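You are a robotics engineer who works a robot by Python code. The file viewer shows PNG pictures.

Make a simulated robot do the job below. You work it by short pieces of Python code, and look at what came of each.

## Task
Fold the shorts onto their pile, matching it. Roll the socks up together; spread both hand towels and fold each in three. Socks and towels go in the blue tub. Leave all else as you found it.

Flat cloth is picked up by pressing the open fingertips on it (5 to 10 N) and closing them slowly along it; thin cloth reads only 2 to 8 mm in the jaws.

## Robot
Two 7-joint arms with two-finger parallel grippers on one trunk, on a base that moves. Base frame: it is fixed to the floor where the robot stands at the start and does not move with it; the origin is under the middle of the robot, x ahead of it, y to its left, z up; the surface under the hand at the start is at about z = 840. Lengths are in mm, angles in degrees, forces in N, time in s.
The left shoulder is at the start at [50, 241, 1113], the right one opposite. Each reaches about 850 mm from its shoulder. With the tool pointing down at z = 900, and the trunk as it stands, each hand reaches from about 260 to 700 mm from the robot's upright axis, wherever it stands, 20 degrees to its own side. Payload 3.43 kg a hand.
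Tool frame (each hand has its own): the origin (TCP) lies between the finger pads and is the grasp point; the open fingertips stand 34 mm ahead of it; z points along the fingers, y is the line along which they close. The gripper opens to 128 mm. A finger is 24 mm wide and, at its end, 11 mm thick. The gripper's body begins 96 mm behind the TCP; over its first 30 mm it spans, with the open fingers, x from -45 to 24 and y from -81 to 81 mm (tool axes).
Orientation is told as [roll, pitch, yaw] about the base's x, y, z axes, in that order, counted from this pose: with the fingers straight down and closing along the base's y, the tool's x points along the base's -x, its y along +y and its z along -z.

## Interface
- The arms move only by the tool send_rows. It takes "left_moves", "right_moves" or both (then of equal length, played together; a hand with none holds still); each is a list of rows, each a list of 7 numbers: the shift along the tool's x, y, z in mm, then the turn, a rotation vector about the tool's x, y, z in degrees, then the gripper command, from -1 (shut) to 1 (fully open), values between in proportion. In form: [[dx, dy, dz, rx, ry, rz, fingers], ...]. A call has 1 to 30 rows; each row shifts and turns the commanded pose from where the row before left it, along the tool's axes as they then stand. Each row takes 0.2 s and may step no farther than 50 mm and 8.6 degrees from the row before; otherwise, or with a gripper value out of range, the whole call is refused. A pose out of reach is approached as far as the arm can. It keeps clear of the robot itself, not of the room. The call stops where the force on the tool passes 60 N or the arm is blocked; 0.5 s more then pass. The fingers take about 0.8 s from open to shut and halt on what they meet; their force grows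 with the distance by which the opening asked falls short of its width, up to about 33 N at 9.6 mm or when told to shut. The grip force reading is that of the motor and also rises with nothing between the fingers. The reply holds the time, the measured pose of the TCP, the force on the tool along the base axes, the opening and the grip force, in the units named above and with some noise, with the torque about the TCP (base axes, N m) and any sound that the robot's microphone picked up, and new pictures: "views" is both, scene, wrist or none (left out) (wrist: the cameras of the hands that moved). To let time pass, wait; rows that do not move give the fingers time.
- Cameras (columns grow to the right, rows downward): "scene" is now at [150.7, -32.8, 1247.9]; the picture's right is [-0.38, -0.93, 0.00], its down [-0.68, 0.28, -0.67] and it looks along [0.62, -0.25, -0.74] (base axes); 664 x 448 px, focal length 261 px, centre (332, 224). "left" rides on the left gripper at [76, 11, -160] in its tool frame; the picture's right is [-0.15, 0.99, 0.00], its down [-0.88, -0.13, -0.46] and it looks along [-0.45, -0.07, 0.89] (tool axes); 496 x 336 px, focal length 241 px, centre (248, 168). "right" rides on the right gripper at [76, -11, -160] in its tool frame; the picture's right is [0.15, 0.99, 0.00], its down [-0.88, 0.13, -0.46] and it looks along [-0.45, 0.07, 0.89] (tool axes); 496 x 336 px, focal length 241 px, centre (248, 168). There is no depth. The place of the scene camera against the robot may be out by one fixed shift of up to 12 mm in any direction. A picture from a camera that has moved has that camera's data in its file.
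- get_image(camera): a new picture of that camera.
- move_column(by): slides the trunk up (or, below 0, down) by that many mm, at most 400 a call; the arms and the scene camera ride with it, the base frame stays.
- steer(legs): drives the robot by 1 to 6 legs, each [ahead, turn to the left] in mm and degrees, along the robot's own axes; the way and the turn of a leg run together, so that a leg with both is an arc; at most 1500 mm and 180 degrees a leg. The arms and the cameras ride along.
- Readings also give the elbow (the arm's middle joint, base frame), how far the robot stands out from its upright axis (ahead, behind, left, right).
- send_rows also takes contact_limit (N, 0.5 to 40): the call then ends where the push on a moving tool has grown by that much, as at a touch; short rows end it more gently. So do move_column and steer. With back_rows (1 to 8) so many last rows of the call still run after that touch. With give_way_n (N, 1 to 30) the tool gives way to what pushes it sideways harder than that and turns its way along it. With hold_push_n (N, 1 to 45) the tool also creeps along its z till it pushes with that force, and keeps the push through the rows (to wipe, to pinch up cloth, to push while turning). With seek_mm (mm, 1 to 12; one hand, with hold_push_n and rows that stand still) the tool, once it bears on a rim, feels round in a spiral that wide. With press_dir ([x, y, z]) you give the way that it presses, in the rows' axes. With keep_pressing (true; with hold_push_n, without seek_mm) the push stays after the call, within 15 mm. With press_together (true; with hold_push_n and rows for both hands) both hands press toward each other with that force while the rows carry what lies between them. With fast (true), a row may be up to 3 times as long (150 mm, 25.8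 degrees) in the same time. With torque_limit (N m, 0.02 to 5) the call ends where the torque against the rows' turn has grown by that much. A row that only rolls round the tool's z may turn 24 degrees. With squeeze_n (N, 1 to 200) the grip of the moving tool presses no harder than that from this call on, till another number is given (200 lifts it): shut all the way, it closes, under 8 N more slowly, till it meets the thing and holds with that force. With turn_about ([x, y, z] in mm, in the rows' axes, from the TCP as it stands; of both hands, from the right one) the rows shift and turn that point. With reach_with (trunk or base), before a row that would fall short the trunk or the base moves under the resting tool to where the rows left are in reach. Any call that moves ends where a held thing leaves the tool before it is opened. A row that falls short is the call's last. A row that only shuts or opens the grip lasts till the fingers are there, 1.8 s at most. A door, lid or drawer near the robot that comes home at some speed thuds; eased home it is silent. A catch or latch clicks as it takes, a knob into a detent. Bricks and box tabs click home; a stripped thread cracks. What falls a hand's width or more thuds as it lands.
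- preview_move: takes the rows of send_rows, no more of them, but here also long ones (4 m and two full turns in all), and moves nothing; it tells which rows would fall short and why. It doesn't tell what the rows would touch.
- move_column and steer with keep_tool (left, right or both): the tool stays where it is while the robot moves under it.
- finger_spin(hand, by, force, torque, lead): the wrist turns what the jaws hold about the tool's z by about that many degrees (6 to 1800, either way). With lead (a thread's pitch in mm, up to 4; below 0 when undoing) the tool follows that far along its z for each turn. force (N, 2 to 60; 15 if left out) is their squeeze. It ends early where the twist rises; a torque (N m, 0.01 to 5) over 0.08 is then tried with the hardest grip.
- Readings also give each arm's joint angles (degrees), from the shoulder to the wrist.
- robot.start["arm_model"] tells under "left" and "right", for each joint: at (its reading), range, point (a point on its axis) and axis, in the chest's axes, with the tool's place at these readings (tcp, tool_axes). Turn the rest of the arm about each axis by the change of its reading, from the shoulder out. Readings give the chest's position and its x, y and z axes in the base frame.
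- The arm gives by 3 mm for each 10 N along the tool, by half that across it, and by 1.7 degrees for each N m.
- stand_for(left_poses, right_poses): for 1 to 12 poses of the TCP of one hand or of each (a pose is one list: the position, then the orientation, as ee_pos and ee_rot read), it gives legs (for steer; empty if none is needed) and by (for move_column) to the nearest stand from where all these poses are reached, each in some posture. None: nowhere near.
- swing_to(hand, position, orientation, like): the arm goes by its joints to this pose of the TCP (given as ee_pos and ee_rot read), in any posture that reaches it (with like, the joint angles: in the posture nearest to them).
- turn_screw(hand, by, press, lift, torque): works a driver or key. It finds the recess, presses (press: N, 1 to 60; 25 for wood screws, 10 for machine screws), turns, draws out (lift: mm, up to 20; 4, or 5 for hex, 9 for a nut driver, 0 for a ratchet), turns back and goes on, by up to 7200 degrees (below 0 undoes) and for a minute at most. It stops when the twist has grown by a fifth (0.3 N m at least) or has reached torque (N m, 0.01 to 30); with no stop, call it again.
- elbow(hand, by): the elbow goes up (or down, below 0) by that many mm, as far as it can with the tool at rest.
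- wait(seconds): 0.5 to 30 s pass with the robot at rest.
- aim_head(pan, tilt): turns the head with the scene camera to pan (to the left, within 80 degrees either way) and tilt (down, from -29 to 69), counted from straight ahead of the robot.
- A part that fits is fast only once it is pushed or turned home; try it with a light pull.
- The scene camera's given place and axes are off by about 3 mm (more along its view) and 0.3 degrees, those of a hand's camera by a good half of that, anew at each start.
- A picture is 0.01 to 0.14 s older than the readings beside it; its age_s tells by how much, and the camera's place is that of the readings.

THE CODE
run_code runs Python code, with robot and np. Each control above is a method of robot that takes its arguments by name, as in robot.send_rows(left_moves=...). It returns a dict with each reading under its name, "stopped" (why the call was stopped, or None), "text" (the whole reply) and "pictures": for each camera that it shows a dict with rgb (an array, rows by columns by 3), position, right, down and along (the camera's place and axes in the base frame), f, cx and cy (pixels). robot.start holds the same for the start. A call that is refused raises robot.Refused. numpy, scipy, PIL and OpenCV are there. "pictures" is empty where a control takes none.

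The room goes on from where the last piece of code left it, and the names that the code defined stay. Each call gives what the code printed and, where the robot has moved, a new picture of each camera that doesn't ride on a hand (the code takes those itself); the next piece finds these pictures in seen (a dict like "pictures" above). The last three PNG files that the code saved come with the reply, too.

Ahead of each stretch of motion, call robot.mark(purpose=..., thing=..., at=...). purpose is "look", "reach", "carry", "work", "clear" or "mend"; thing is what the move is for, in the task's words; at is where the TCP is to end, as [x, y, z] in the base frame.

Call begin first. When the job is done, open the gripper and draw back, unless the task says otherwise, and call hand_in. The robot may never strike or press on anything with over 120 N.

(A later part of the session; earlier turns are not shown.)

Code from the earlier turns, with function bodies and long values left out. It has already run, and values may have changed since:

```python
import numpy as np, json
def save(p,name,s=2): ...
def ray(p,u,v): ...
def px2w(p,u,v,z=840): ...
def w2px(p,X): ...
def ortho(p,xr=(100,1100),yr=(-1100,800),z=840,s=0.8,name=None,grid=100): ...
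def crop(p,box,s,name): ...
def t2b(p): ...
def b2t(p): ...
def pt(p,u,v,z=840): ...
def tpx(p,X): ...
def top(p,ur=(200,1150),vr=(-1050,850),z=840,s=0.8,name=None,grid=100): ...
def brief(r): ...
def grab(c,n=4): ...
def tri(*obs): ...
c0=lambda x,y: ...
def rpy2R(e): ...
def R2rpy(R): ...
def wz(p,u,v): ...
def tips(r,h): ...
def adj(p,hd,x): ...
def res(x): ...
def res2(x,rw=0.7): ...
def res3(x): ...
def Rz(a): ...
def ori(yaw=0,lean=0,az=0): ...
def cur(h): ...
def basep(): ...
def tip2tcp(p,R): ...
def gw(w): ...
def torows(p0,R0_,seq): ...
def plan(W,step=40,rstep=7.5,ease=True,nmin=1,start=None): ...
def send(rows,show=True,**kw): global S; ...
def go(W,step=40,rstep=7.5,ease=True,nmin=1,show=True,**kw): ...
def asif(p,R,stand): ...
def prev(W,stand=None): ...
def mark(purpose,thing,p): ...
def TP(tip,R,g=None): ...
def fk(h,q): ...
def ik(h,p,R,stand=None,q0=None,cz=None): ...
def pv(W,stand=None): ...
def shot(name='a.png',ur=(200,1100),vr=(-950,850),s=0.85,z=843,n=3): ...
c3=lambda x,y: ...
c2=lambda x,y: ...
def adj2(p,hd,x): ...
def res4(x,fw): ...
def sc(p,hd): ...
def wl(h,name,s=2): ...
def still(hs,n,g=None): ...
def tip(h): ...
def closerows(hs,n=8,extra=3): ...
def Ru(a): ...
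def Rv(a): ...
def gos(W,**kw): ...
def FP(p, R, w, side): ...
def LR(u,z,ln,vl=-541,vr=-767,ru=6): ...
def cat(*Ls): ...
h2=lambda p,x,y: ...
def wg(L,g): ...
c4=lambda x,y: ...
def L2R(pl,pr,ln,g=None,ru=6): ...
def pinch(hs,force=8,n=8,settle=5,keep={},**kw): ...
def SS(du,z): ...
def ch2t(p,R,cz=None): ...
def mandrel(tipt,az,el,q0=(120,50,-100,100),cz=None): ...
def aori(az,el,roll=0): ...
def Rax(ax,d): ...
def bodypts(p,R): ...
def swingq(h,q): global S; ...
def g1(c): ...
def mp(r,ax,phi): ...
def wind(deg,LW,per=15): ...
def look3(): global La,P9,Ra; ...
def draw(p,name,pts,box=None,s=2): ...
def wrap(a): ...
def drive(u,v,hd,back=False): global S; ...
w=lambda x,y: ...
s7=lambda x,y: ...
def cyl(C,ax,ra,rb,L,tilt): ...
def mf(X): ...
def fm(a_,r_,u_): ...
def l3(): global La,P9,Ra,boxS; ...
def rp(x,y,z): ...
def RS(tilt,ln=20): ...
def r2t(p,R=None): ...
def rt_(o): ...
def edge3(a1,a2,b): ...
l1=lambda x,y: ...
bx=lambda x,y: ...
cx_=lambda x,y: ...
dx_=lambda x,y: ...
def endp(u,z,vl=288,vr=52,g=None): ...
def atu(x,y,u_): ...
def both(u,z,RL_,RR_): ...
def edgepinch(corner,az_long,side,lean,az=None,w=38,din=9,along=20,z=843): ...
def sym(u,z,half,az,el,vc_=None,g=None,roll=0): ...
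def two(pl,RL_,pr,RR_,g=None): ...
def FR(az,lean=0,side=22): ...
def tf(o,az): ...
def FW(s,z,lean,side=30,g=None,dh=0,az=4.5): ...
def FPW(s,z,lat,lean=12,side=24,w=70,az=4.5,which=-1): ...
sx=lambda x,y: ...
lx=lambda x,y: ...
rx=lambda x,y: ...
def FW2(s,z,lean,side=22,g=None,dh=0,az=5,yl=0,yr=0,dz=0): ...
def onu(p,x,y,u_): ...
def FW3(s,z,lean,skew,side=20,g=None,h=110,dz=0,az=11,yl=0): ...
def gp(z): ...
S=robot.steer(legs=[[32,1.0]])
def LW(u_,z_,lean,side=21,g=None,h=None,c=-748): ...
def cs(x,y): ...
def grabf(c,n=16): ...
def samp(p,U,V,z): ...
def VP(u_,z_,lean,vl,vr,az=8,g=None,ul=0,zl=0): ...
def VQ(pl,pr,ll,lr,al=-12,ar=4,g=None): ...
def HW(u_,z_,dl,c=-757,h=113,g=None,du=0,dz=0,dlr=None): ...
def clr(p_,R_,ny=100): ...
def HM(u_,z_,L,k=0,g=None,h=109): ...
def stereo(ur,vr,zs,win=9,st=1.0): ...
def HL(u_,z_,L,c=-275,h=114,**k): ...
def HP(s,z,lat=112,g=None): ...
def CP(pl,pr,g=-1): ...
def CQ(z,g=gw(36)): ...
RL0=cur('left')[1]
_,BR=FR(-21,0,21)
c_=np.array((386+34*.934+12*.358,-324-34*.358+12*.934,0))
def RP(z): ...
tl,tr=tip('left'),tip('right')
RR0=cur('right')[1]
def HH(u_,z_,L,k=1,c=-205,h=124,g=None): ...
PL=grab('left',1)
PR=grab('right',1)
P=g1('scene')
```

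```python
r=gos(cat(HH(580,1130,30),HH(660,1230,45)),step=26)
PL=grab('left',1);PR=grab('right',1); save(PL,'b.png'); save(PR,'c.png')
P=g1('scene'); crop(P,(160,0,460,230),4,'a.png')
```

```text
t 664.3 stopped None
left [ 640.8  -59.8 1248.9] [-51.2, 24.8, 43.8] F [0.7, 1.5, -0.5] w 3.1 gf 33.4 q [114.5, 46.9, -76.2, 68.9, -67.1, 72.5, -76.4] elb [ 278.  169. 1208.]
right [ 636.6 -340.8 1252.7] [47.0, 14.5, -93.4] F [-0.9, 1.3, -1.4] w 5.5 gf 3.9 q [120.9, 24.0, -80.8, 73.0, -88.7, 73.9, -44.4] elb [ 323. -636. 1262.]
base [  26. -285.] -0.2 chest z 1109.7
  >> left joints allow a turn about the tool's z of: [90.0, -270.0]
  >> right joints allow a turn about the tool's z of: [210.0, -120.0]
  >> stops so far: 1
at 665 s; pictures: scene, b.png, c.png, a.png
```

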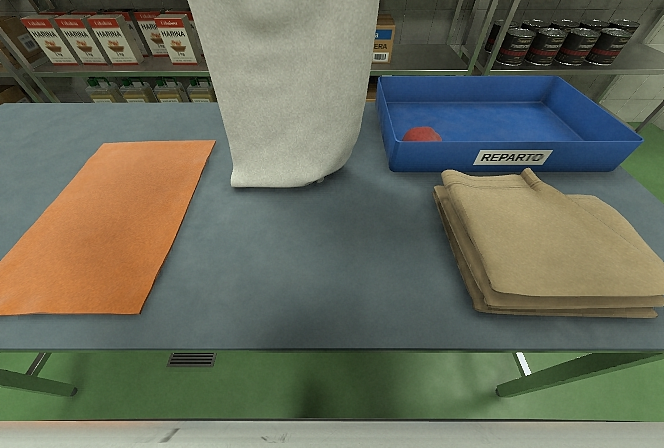

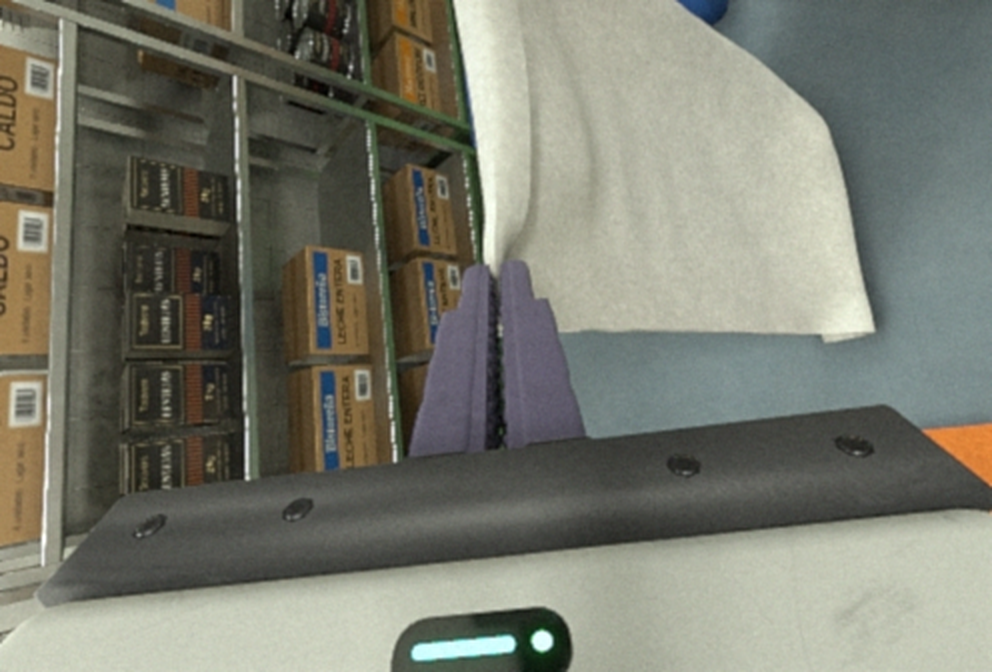

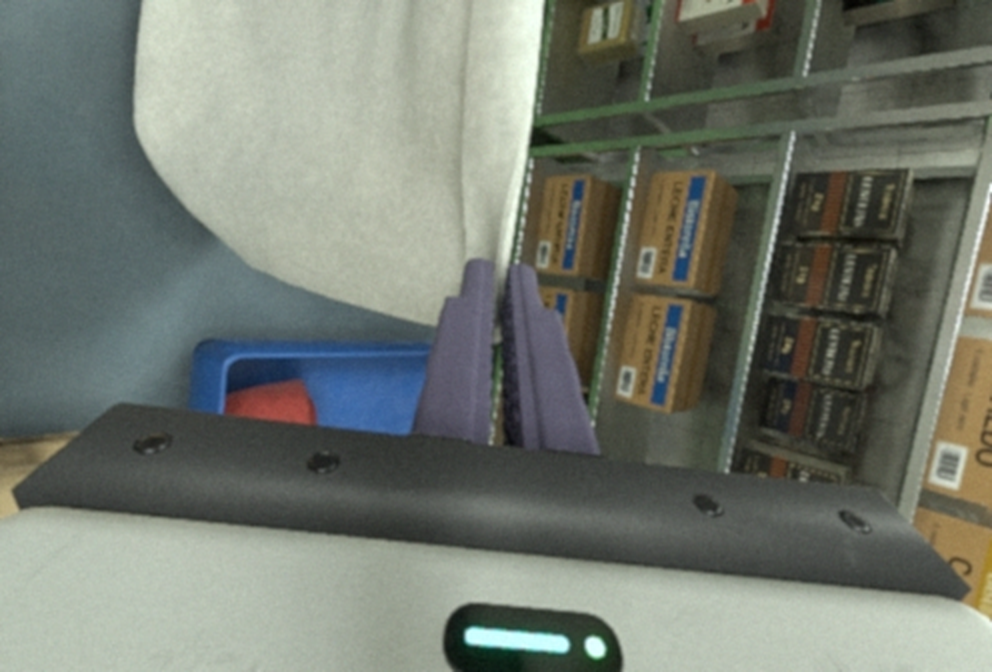

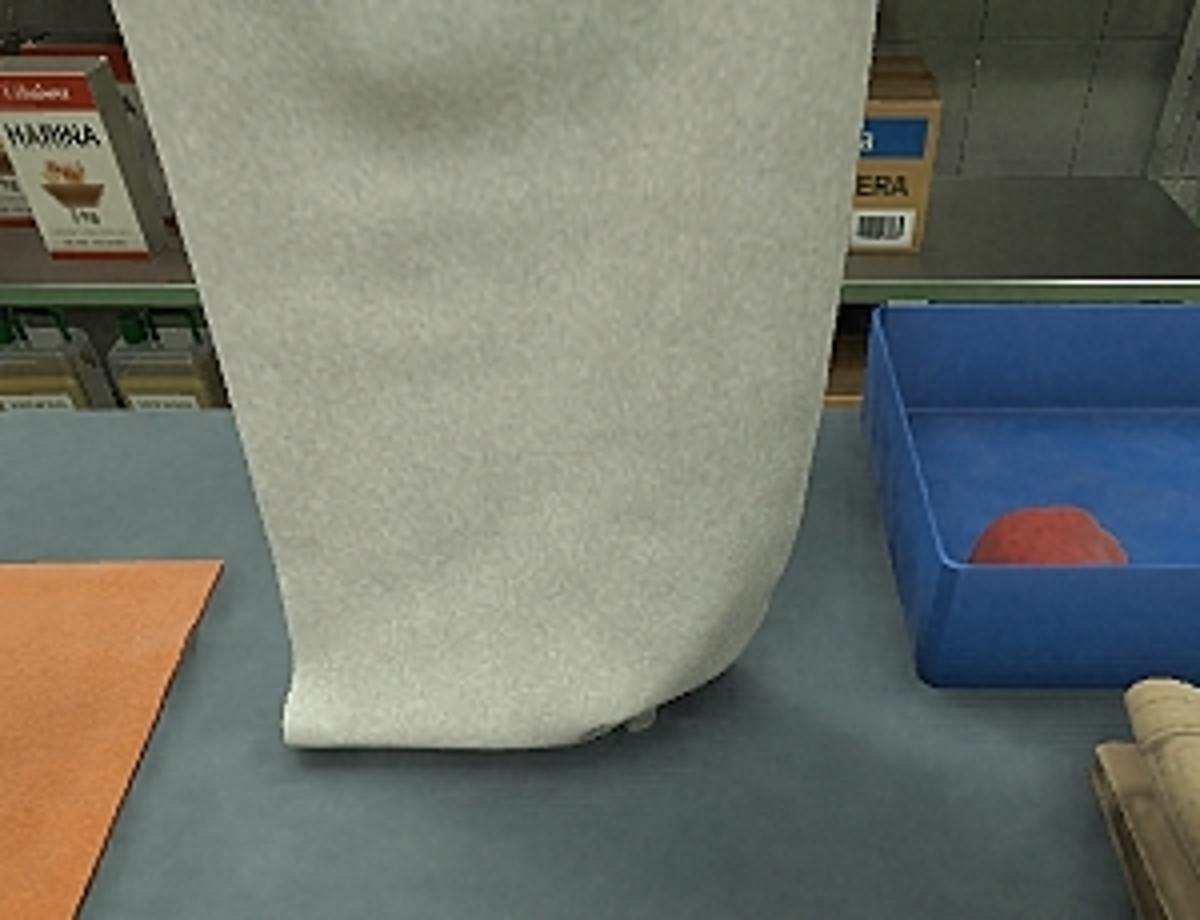

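```python
r=gos(cat(HH(720,1295,55),HH(785,1325,64)),step=24)
P=g1('scene'); crop(P,(160,0,460,230),4,'a.png')
```

```text
t 669.0 stopped None
left [ 757.   -61.9 1334.9] [-68.1, 14.7, 37.6] F [0.4, 1.0, -1.4] w 3.1 gf 32.9 q [120.1, 14.4, -68.8, 6.2, -67.5, 71.2, -117.2] elb [ 335.   14. 1269.]
right [ 756.4 -341.9 1338.3] [65.7, 9.3, -89.5] F [0.8, -0.7, -1.1] w 5.5 gf 4.2 q [120.3, 8.2, -78.6, 37.2, -94.1, 57.8, -69.1] elb [ 340. -553. 1269.]
base [  26. -285.] -0.2 chest z 1109.5
  >> left hand out of reach, approached as far as the arm can: row 8 (row 8: the arm is stretched; short by 4.0 mm and 0.0 degrees)
  >> left joints allow a turn about the tool's z of: [60.0, -290.0]
  >> right joints allow a turn about the tool's z of: [240.0, -100.0]
  >> stops so far: 1
at 669 s; pictures: scene, a.png
```

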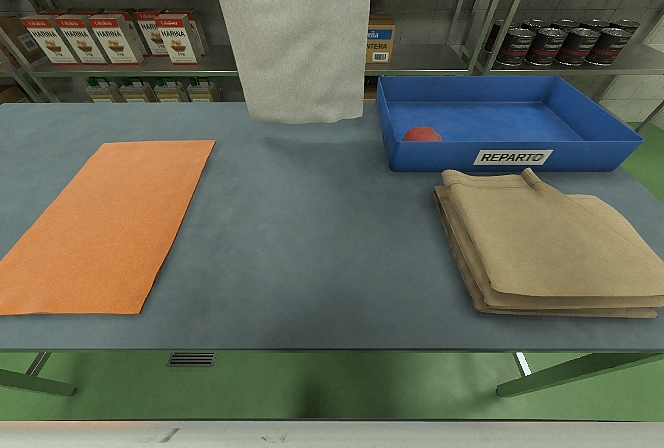

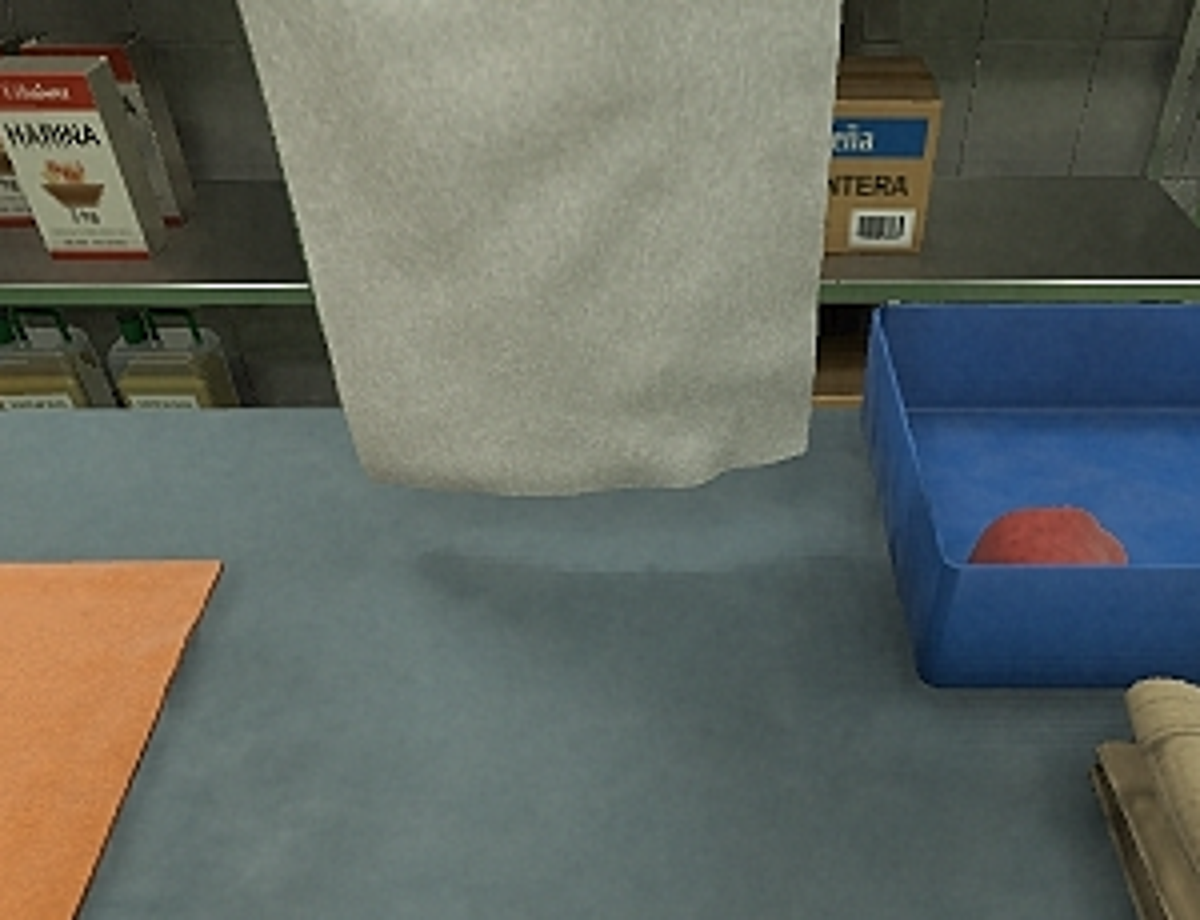

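```python
path=[(788,1282,63),(745,1240,56),(650,1148,42),(540,1042,26),(440,948,14),(378,892,8),(360,878,6)]
W_=cat(*[HH(*a) for a in path]); print(pv(W_))
r=gos(W_,step=26,show=False)
if r is not None:
    r=gos(cat(HH(352,880,6,g=gw(30)),HH(352,895,5,g=gw(44)),HH(375,930,3,g=gw(48)),HH(440,935,0,g=gw(48),h=118)),step=16)
    P=sc(grab('scene',3),S['robot x, y, heading'][2]); top(P,(290,860),(-460,40),843,1.6,'a.png',50)
    PL=grab('left',3);PR=grab('right',3); top(PL,(300,660),(-400,0),843,2.2,'b.png',50); top(PR,(300,660),(-400,0),843,2.2,'c.png',50)
```

```text
every row is in reach
t 680.4 stopped None
left [439.7 -67.9 962. ] [-0.5, 36.0, 70.3] F [-1.7, 0.1, 0.8] w 46.3 gf 0.1 q [92.2, 71.0, -85.1, 109.4, -58.4, 74.0, -54.6] elb [ 195.  242. 1119.]
right [ 440.3 -335.5  965.7] [-0.3, 21.3, -108.5] F [-1.0, 1.6, 1.3] w 48.1 gf 0.2 q [99.7, 37.2, -88.1, 108.5, -73.1, 74.8, -19.1] elb [ 330. -699. 1157.]
base [  26. -285.] -0.2 chest z 1112.4
  >> left joints allow a turn about the tool's z of: [120.0, -230.0]
  >> right joints allow a turn about the tool's z of: [230.0, -150.0]
  >> stops so far: 1
at 680 s; pictures: scene, a.png, b.png, c.png
```

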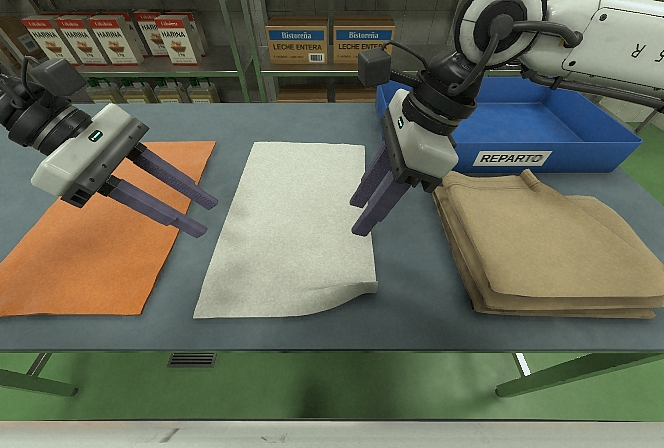

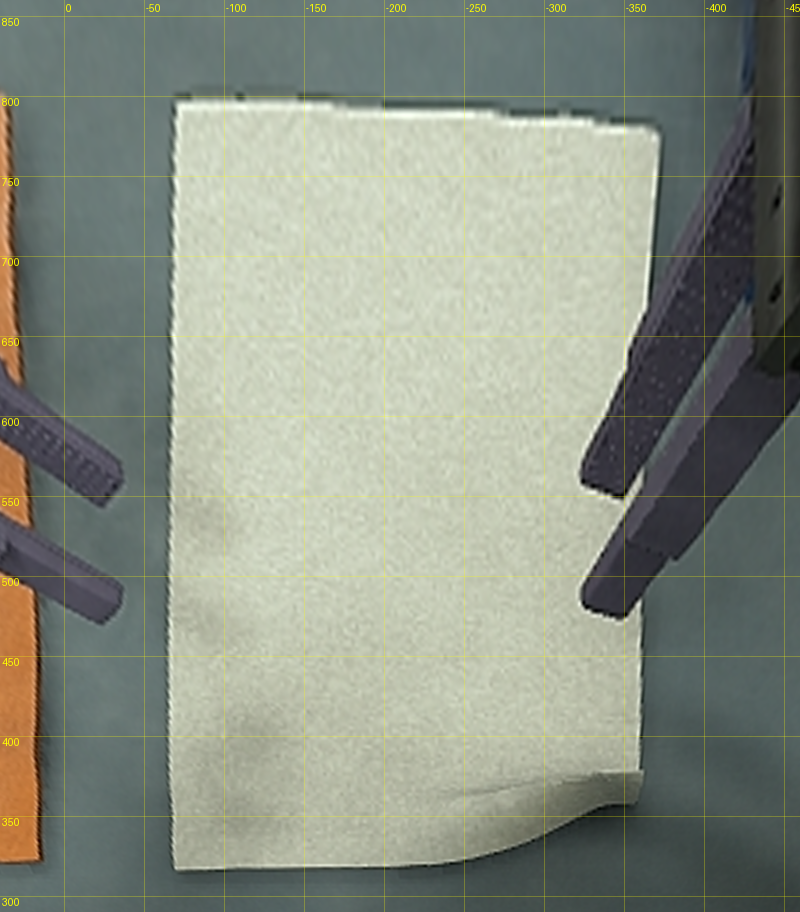

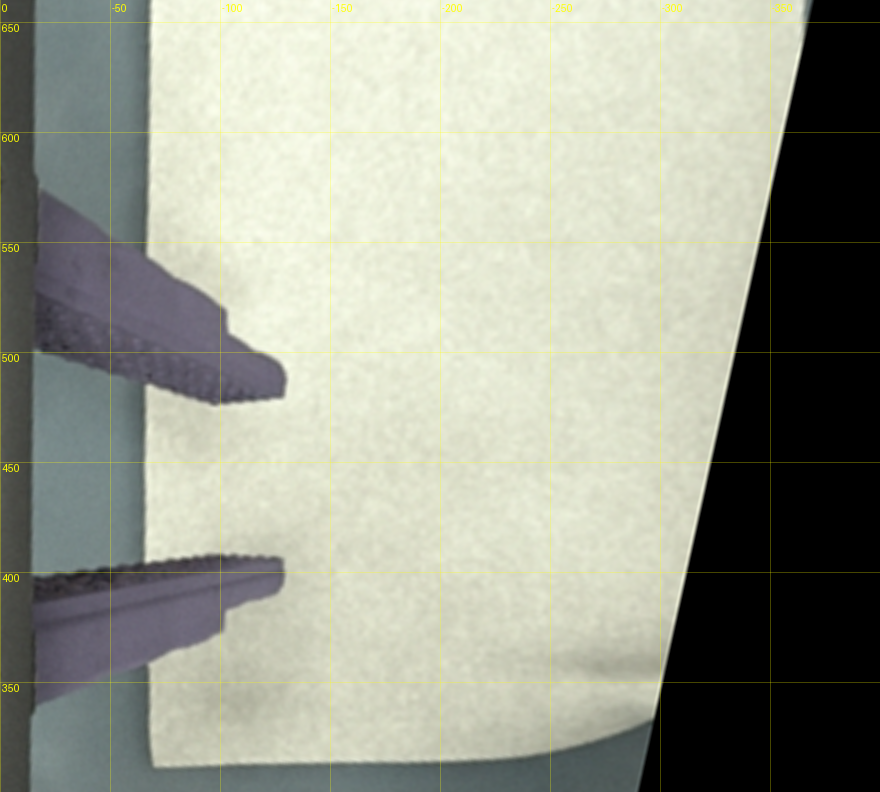

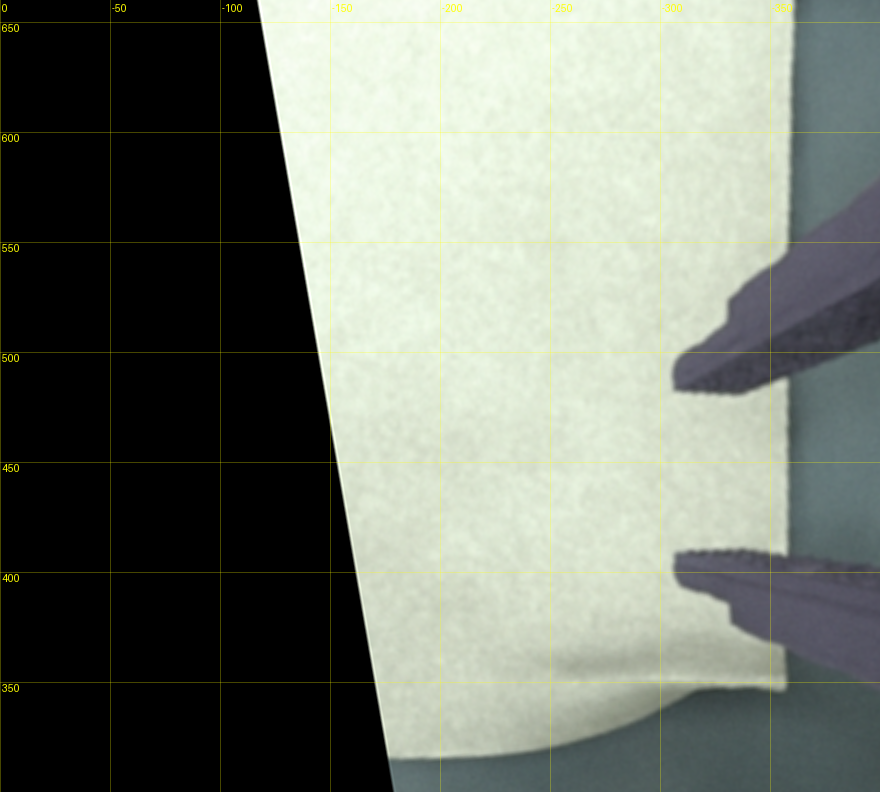

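```python
A_,B_=FR(-0.5,0,21)
def CP(pl,pr,g=-1): return two(np.array(pl,float)+A_[:,0]*11,A_,np.array(pr,float)+B_[:,0]*11,B_,g)
mark('reach','white hand towel',(455,-212,880))
r=gos(cat(CP((455,-88,880),(452,-336,880),gw(48)),CP((457,-88,844),(453,-336,844),gw(48))),step=20,show=False)
pinch(['left','right'],force=8,n=10,settle=4,keep={'left':-0.5,'right':0.5})
tl,tr=tip('left'),tip('right'); RL0=cur('left')[1]; RR0=cur('right')[1]
r=gos(cat(two(tl+[0,0,8],RL0,tr+[0,0,8],RR0),two(tl+[0,0,18],RL0,tr+[0,0,18],RR0),two(tl+[5,0,70],RL0,tr+[8,0,70],RR0)),step=11)
PL=grab('left',1);PR=grab('right',1); save(PL,'b.png'); save(PR,'c.png')
```

```text
pressed [('left', array([457.1, -98.8, 847.6]), [0.1, 0.8, 7.7]), ('right', array([ 453. , -325. ,  848.2]), [-0.2, -1.0, 7.6])]
t 685.9 stopped None
left [466.7 -88.  879.3] [0.1, 21.0, 71.0] F [-2.4, 2.6, 8.6] w 7.3 gf 3.4 q [91.7, 58.2, -94.3, 106.6, -75.2, 71.7, -44.6] elb [ 256.  207. 1114.]
right [ 462.6 -335.9  879.8] [0.5, 21.3, -109.0] F [-2.7, 1.3, 10.4] w 6.5 gf 5.8 q [92.0, 36.2, -94.6, 105.5, -81.8, 66.3, -22.3] elb [ 337. -695. 1118.]
base [  26. -285.] -0.2 chest z 1110.6
  >> left joints allow a turn about the tool's z of: [120.0, -220.0]
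  >> right joints allow a turn about the tool's z of: [220.0, -150.0]
  >> stops so far: 1
[array([ 466.6, -100.2,  847.6]), array([ 463. , -323.6,  848.1])]
t 688.0 stopped None
left [473.3 -87.6 945.4] [0.1, 20.9, 71.0] F [-0.4, -0.4, -2.3] w 3.9 gf 32.4 q [97.5, 57.1, -89.5, 104.5, -70.1, 80.1, -43.0] elb [ 259.  204. 1135.]
right [ 471.9 -335.8  945.6] [0.5, 21.1, -109.1] F [1.0, 0.7, -1.2] w 6.0 gf 3.7 q [97.6, 35.2, -89.6, 102.6, -75.2, 73.6, -22.9] elb [ 337. -690. 1146.]
base [  26. -285.] -0.2 chest z 1110.5
  >> left joints allow a turn about the tool's z of: [130.0, -220.0]
  >> right joints allow a turn about the tool's z of: [230.0, -150.0]
  >> stops so far: 1
at 688 s; pictures: scene, b.png, c.png
```

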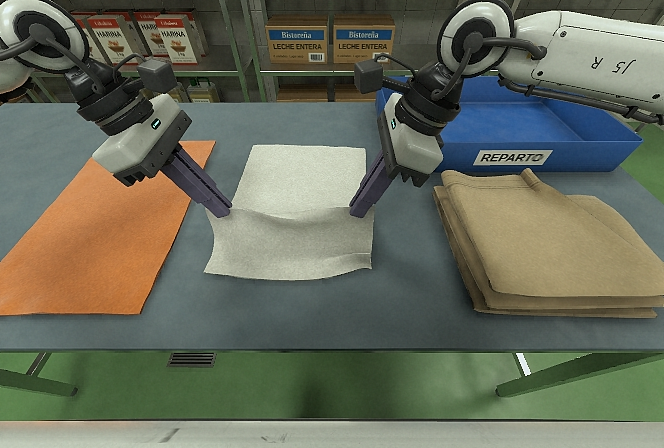

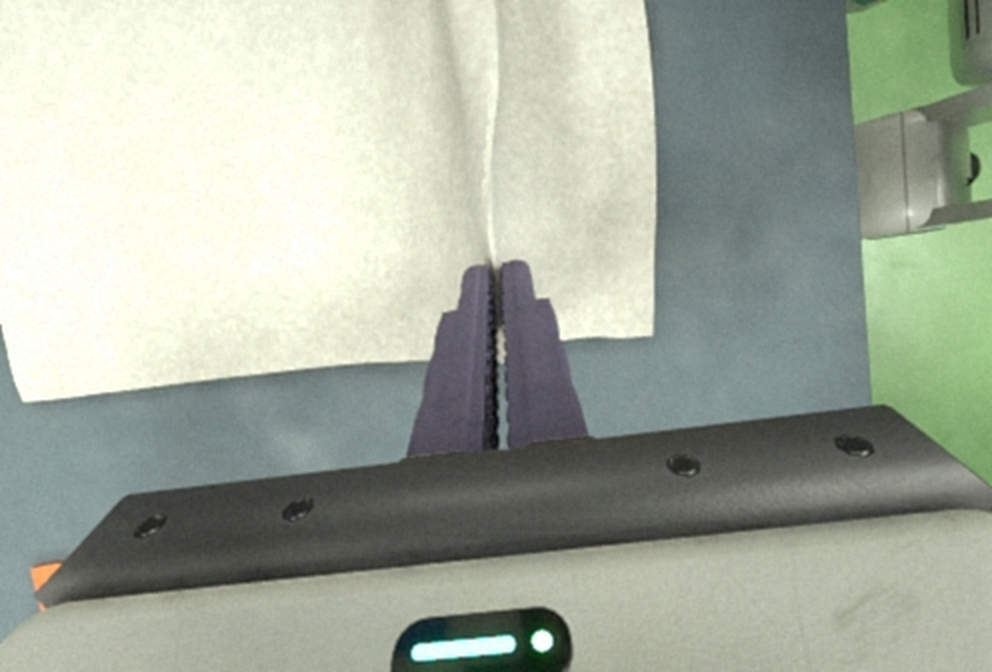

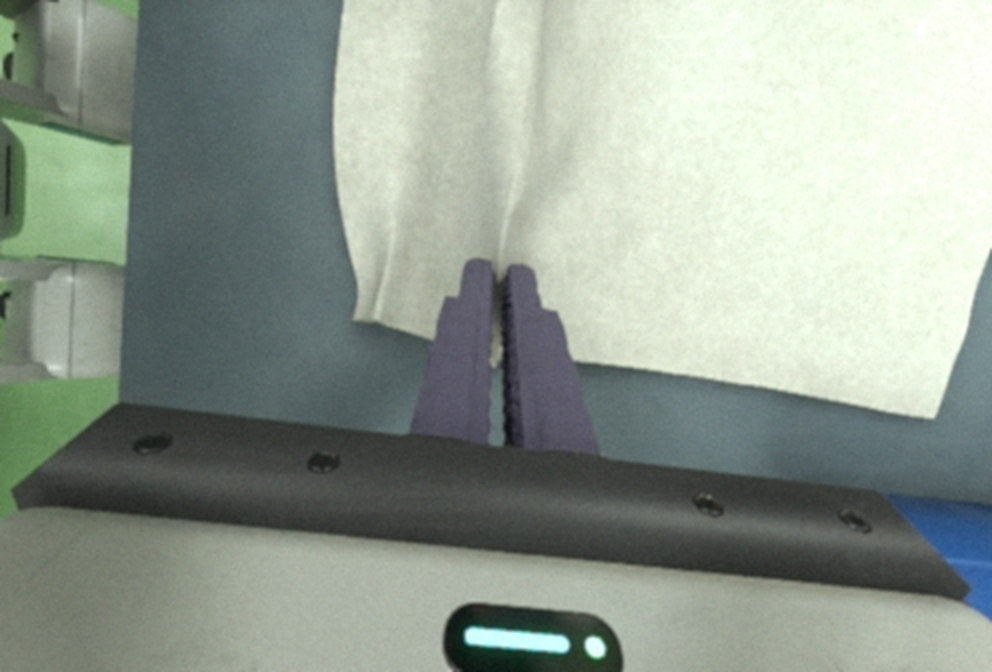

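```python
def HF(u_,z_,L,c,h=113.5,g=None,az=0,du=0,dz=0):
    return two((u_+du,c+h,z_+dz),Rz(az)@Rv(-L)@RL0,(u_-du,c-h,z_),Rz(az)@Rv(-L)@RR0,g)
mark('carry','white hand towel',(700,-750,1170))
r=gos(cat(HF(505,1010,8,-215),HF(545,1130,24,-235),HF(550,1262,42,-270)),step=30)
P=g1('scene'); save(P,'a.png')
PL=grab('left',1);PR=grab('right',1); save(PL,'b.png'); save(PR,'c.png')
```

```text
t 691.3 stopped None
left [ 529.1 -143.5 1285.5] [-43.9, 15.5, 56.5] F [-0.3, 1.9, -1.6] w 3.9 gf 32.2 q [127.7, 41.7, -75.3, 90.4, -79.1, 86.0, -41.2] elb [ 265.  146. 1263.]
right [ 530.4 -395.6 1284.8] [44.4, 15.8, -94.4] F [0.1, 0.5, -1.7] w 5.7 gf 3.4 q [127.6, 37.4, -75.5, 90.2, -80.9, 84.7, -36.9] elb [ 276. -700. 1271.]
base [  26. -285.] -0.2 chest z 1109.1
  >> left joints allow a turn about the tool's z of: [130.0, -220.0]
  >> right joints allow a turn about the tool's z of: [210.0, -130.0]
  >> stops so far: 1
at 692 s; pictures: scene, a.png, b.png, c.png
```

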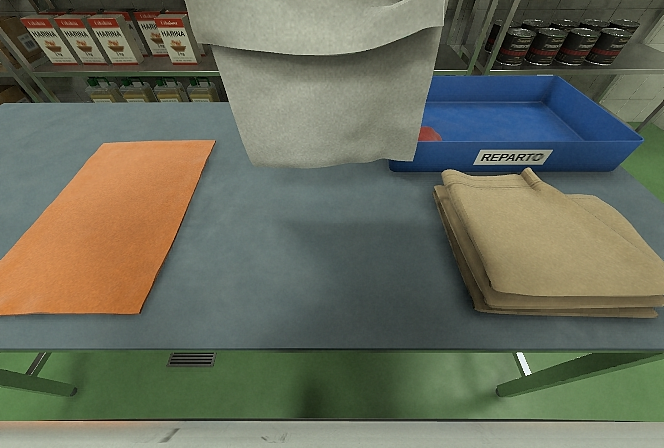

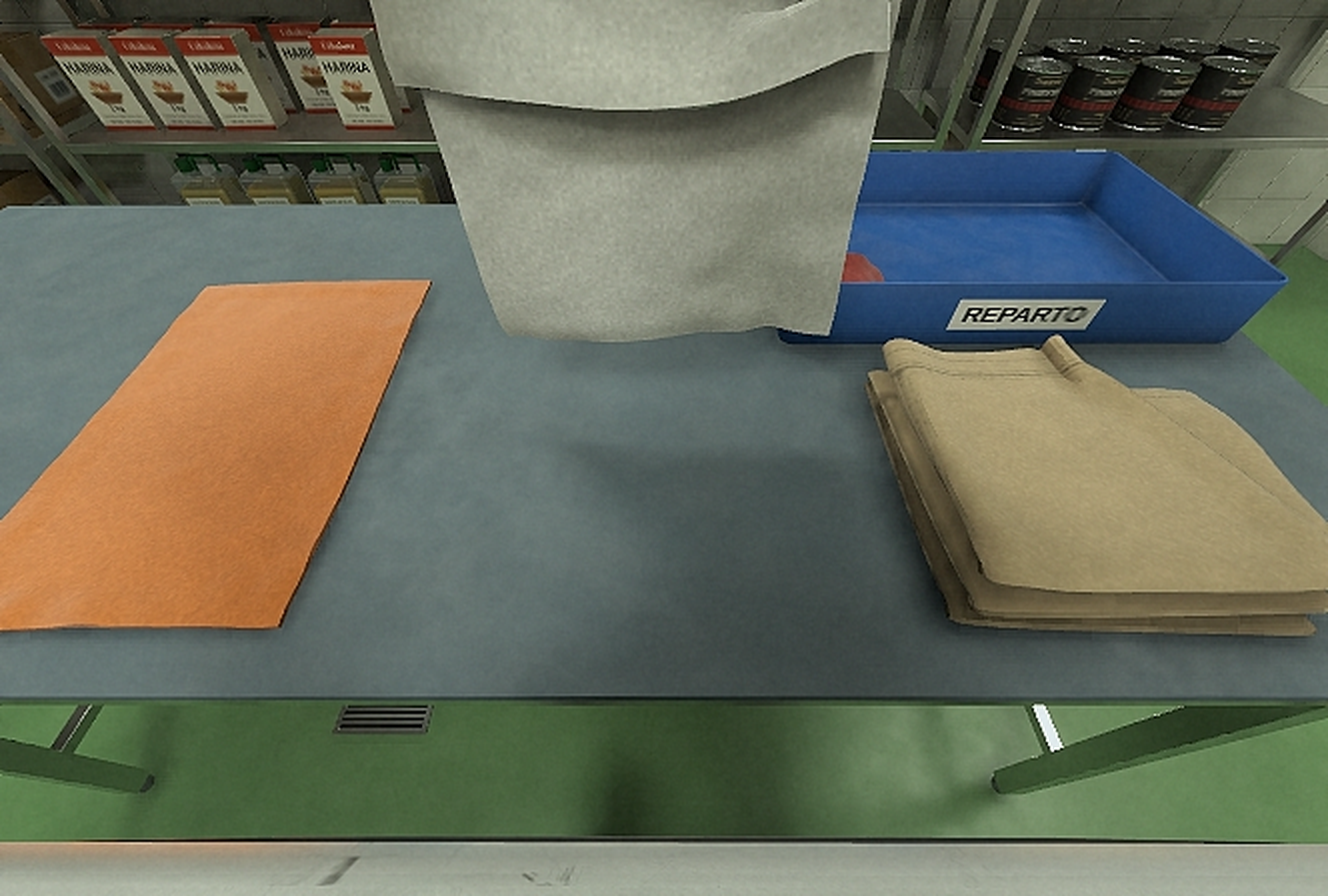

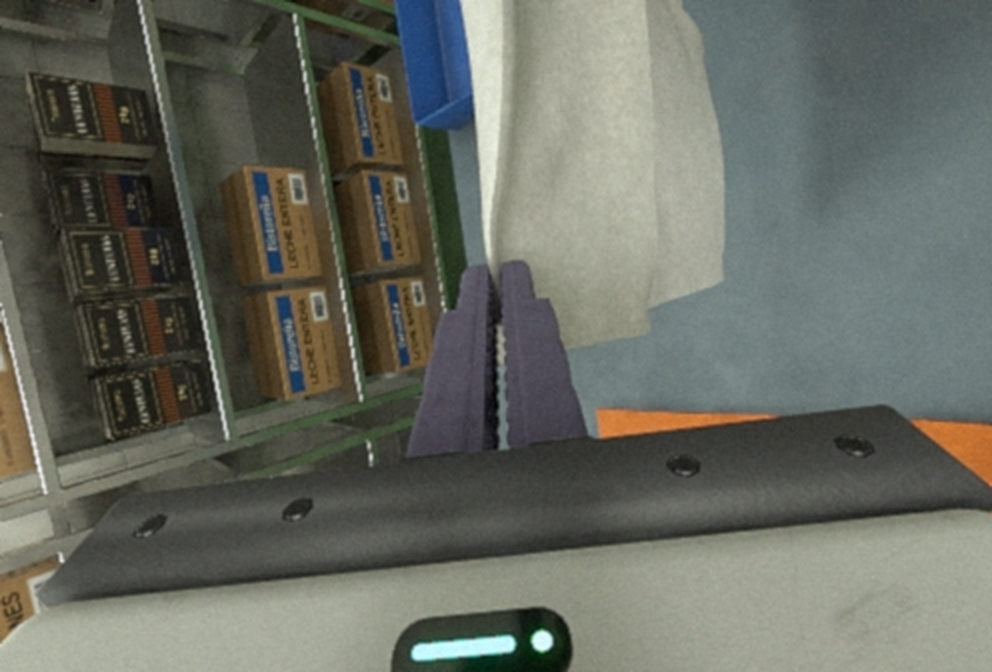

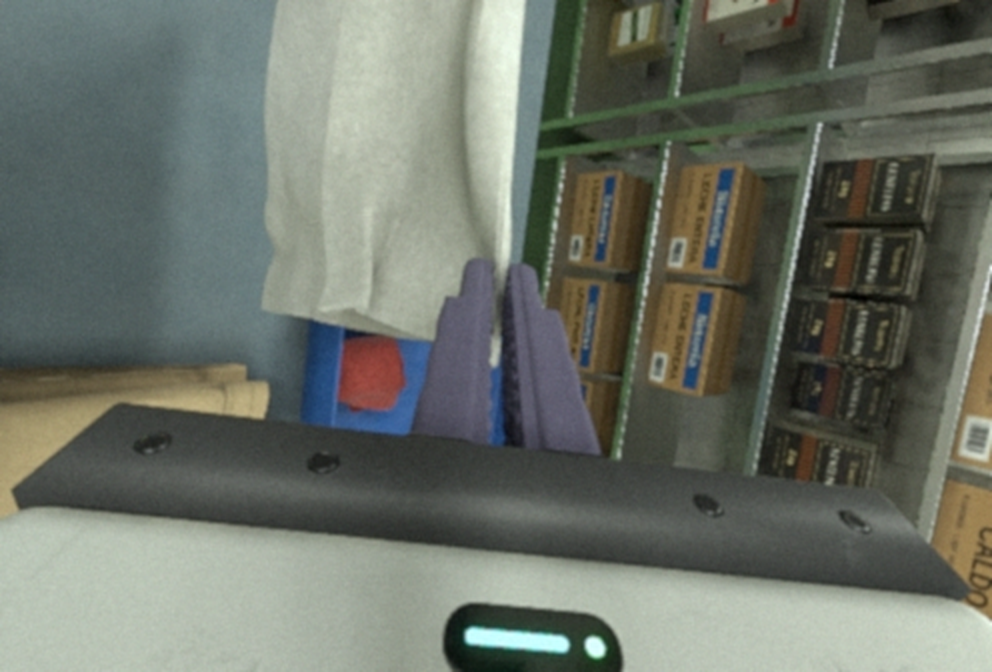

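```python
drive(26,-718,0)
P=sc(grab('scene',2),S['robot x, y, heading'][2]); save(P,'a.png')
```

```text
t 704.4 stopped None
left [ 524.5 -547.3 1285.1] [-43.9, 15.5, 60.2] F [0.5, 0.7, 0.1] w 3.9 gf 31.7 q [127.6, 41.7, -75.2, 90.3, -79.1, 86.0, -41.4] elb [ 243. -275. 1262.]
right [ 541.5 -798.4 1283.7] [44.3, 16.0, -90.9] F [1.3, 0.9, -1.5] w 3.9 gf 33.1 q [127.5, 37.5, -75.4, 90.5, -81.0, 84.7, -36.4] elb [  309. -1120.  1270.]
base [  32. -720.] 3.7 chest z 1109.1
  >> stops so far: 1
at 705 s; pictures: scene, a.png
```

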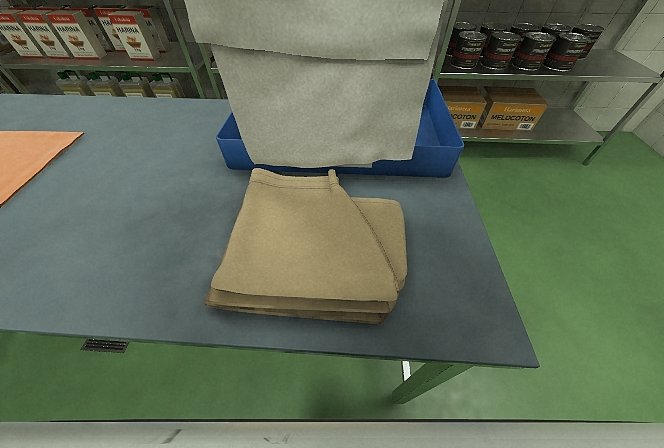

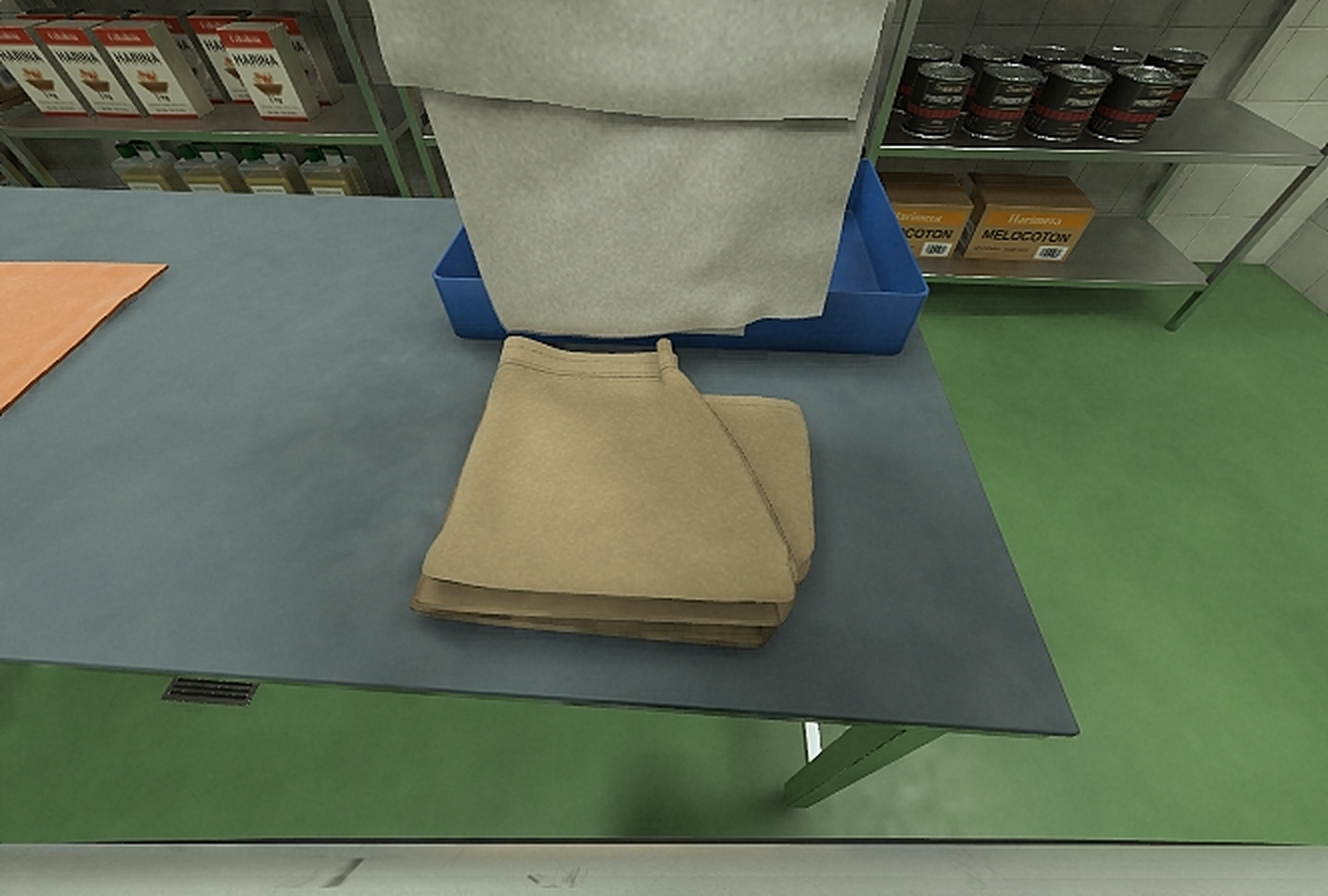

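```python
r=gos(cat(HF(620,1275,43,-712,az=2,du=-4),HF(698,1268,44,-745),HF(700,1205,42,-748)),step=24)
P=sc(grab('scene',2),S['robot x, y, heading'][2]); crop(P,(220,0,480,180),4,'a.png')
PL=grab('left',2);PR=grab('right',2); save(PL,'b.png'); save(PR,'c.png')
```

```text
t 708.5 stopped None
left [ 678.7 -622.3 1228.7] [-44.1, 15.3, 56.5] F [-0.8, -2.5, -0.6] w 3.9 gf 32.1 q [116.1, 19.6, -79.0, 59.8, -86.1, 73.6, -57.3] elb [ 326. -376. 1244.]
right [ 678.  -874.6 1227.7] [44.7, 15.7, -94.4] F [1.4, -0.6, 0.4] w 3.9 gf 32.9 q [116.1, 38.1, -78.1, 72.6, -87.5, 76.6, -55.5] elb [  335. -1122.  1225.]
base [  32. -720.] 3.6 chest z 1109.2
  >> left joints allow a turn about the tool's z of: [110.0, -230.0]
  >> right joints allow a turn about the tool's z of: [230.0, -110.0]
  >> stops so far: 1
at 709 s; pictures: scene, a.png, b.png, c.png
```

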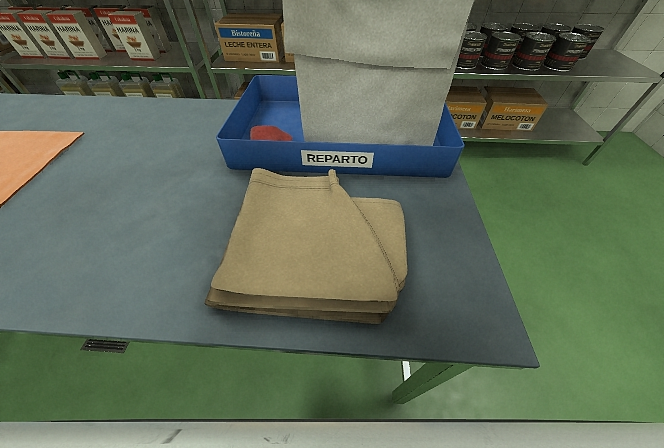

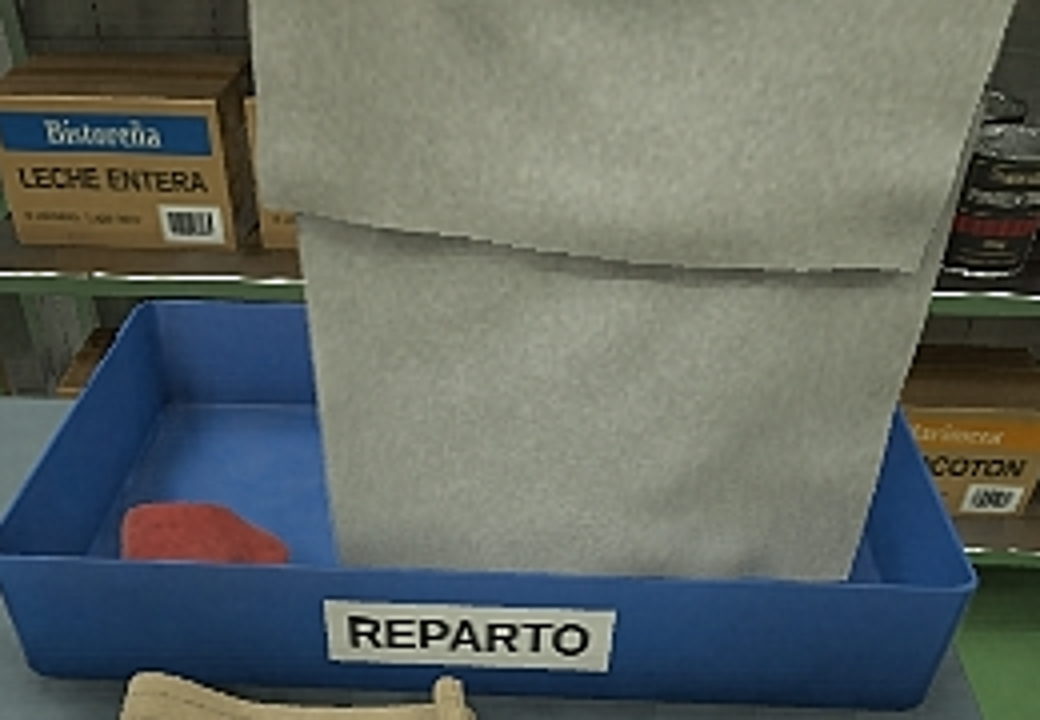

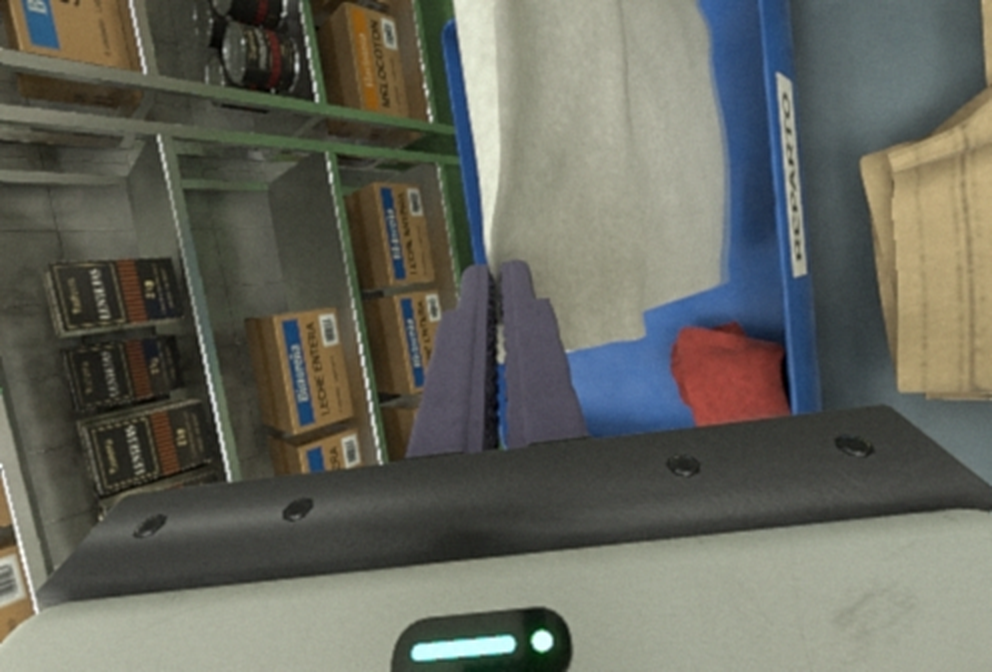

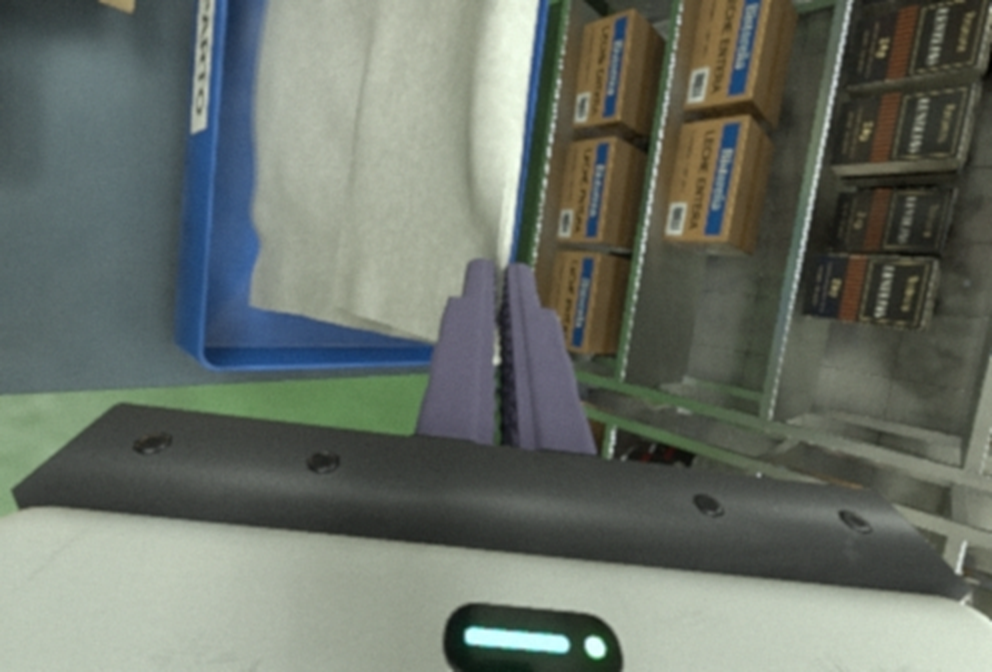

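```python
def cs(x,y): return (P,220+x/4,y/4)
print('shortL',tri(cs(262,212),h2(PL,646,336)),'shortR',tri(cs(915,273),h2(PR,335,322)))
print('longL',edge3(cs(300,230),cs(340,560),h2(PL,727,281)).round(),'longR',edge3(cs(915,360),cs(850,575),h2(PR,250,304)).round())
print('shortM',[onu(P,220+620/4,263/4,u_).tolist() for u_ in (700,715,730)])
for z in (865,880,895): print(z,[pt(PL,x/2,y/2,z).round() for x,y in((727,281),(722,170),(700,20))],[pt(PR,x/2,y/2,z).round() for x,y in((250,304),(259,243),(254,130))])
print(tip('left'),tip('right'))
```

```text
shortL (array([ 701.2, -594.2, 1078.9]), [1.0, 1.0]) shortR (array([ 706.3, -893.3, 1057.9]), [4.0, 4.0])
longL [ 684. -617.  985.] longR [ 689. -899.  949.]
shortM [[700.0, -756.0, 1062.0], [715.0, -757.0, 1057.0], [730.0, -758.0, 1052.0]]
865 [array([ 727., -611.,  865.]), array([ 722., -714.,  865.]), array([ 729., -851.,  865.])] [array([ 719., -907.,  865.]), array([ 722., -849.,  865.]), array([ 710., -749.,  865.])]
880 [array([ 722., -611.,  880.]), array([ 717., -712.,  880.]), array([ 724., -845.,  880.])] [array([ 713., -906.,  880.]), array([ 717., -849.,  880.]), array([ 705., -753.,  880.])]
895 [array([ 716., -612.,  895.]), array([ 712., -710.,  895.]), array([ 718., -838.,  895.])] [array([ 708., -904.,  895.]), array([ 712., -850.,  895.]), array([ 700., -756.,  895.])]
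[ 699.99684562 -634.49792527 1205.14908237] [ 699.55028525 -862.27641731 1204.43445325]
at 709 s; pictures: none, as the robot has not moved
```

```python
mark('work','white hand towel',(720,-748,900))
path=[(703,1183,42),(718,1160,43),(770,1112,46),(825,1060,50),(856,1030,52),(859,1016,52)]
W_=cat(*[HF(*a,-748) for a in path]); print(pv(W_))
r=gos(W_,step=16)
P=sc(grab('scene',2),S['robot x, y, heading'][2]); crop(P,(220,20,480,180),4,'a.png')
PL=grab('left',2);PR=grab('right',2); save(PL,'b.png'); save(PR,'c.png')
```

```text
every row is in reach
t 714.2 stopped None
left [ 833.7 -622.  1035.9] [-53.4, 12.8, 54.7] F [1.0, -0.2, 0.2] w 3.9 gf 32.3 q [93.7, 3.9, -79.4, 27.2, -90.5, 44.2, -83.4] elb [ 374. -458. 1133.]
right [ 833.4 -873.4 1034.9] [54.4, 13.4, -91.9] F [1.5, 0.2, 0.1] w 3.9 gf 32.7 q [92.6, 28.9, -81.9, 51.9, -94.4, 43.3, -73.2] elb [  385. -1074.  1124.]
base [  32. -720.] 3.6 chest z 1109.0
  >> left joints allow a turn about the tool's z of: [90.0, -250.0]
  >> right joints allow a turn about the tool's z of: [240.0, -90.0]
  >> stops so far: 1
at 715 s; pictures: scene, a.png, b.png, c.png
```

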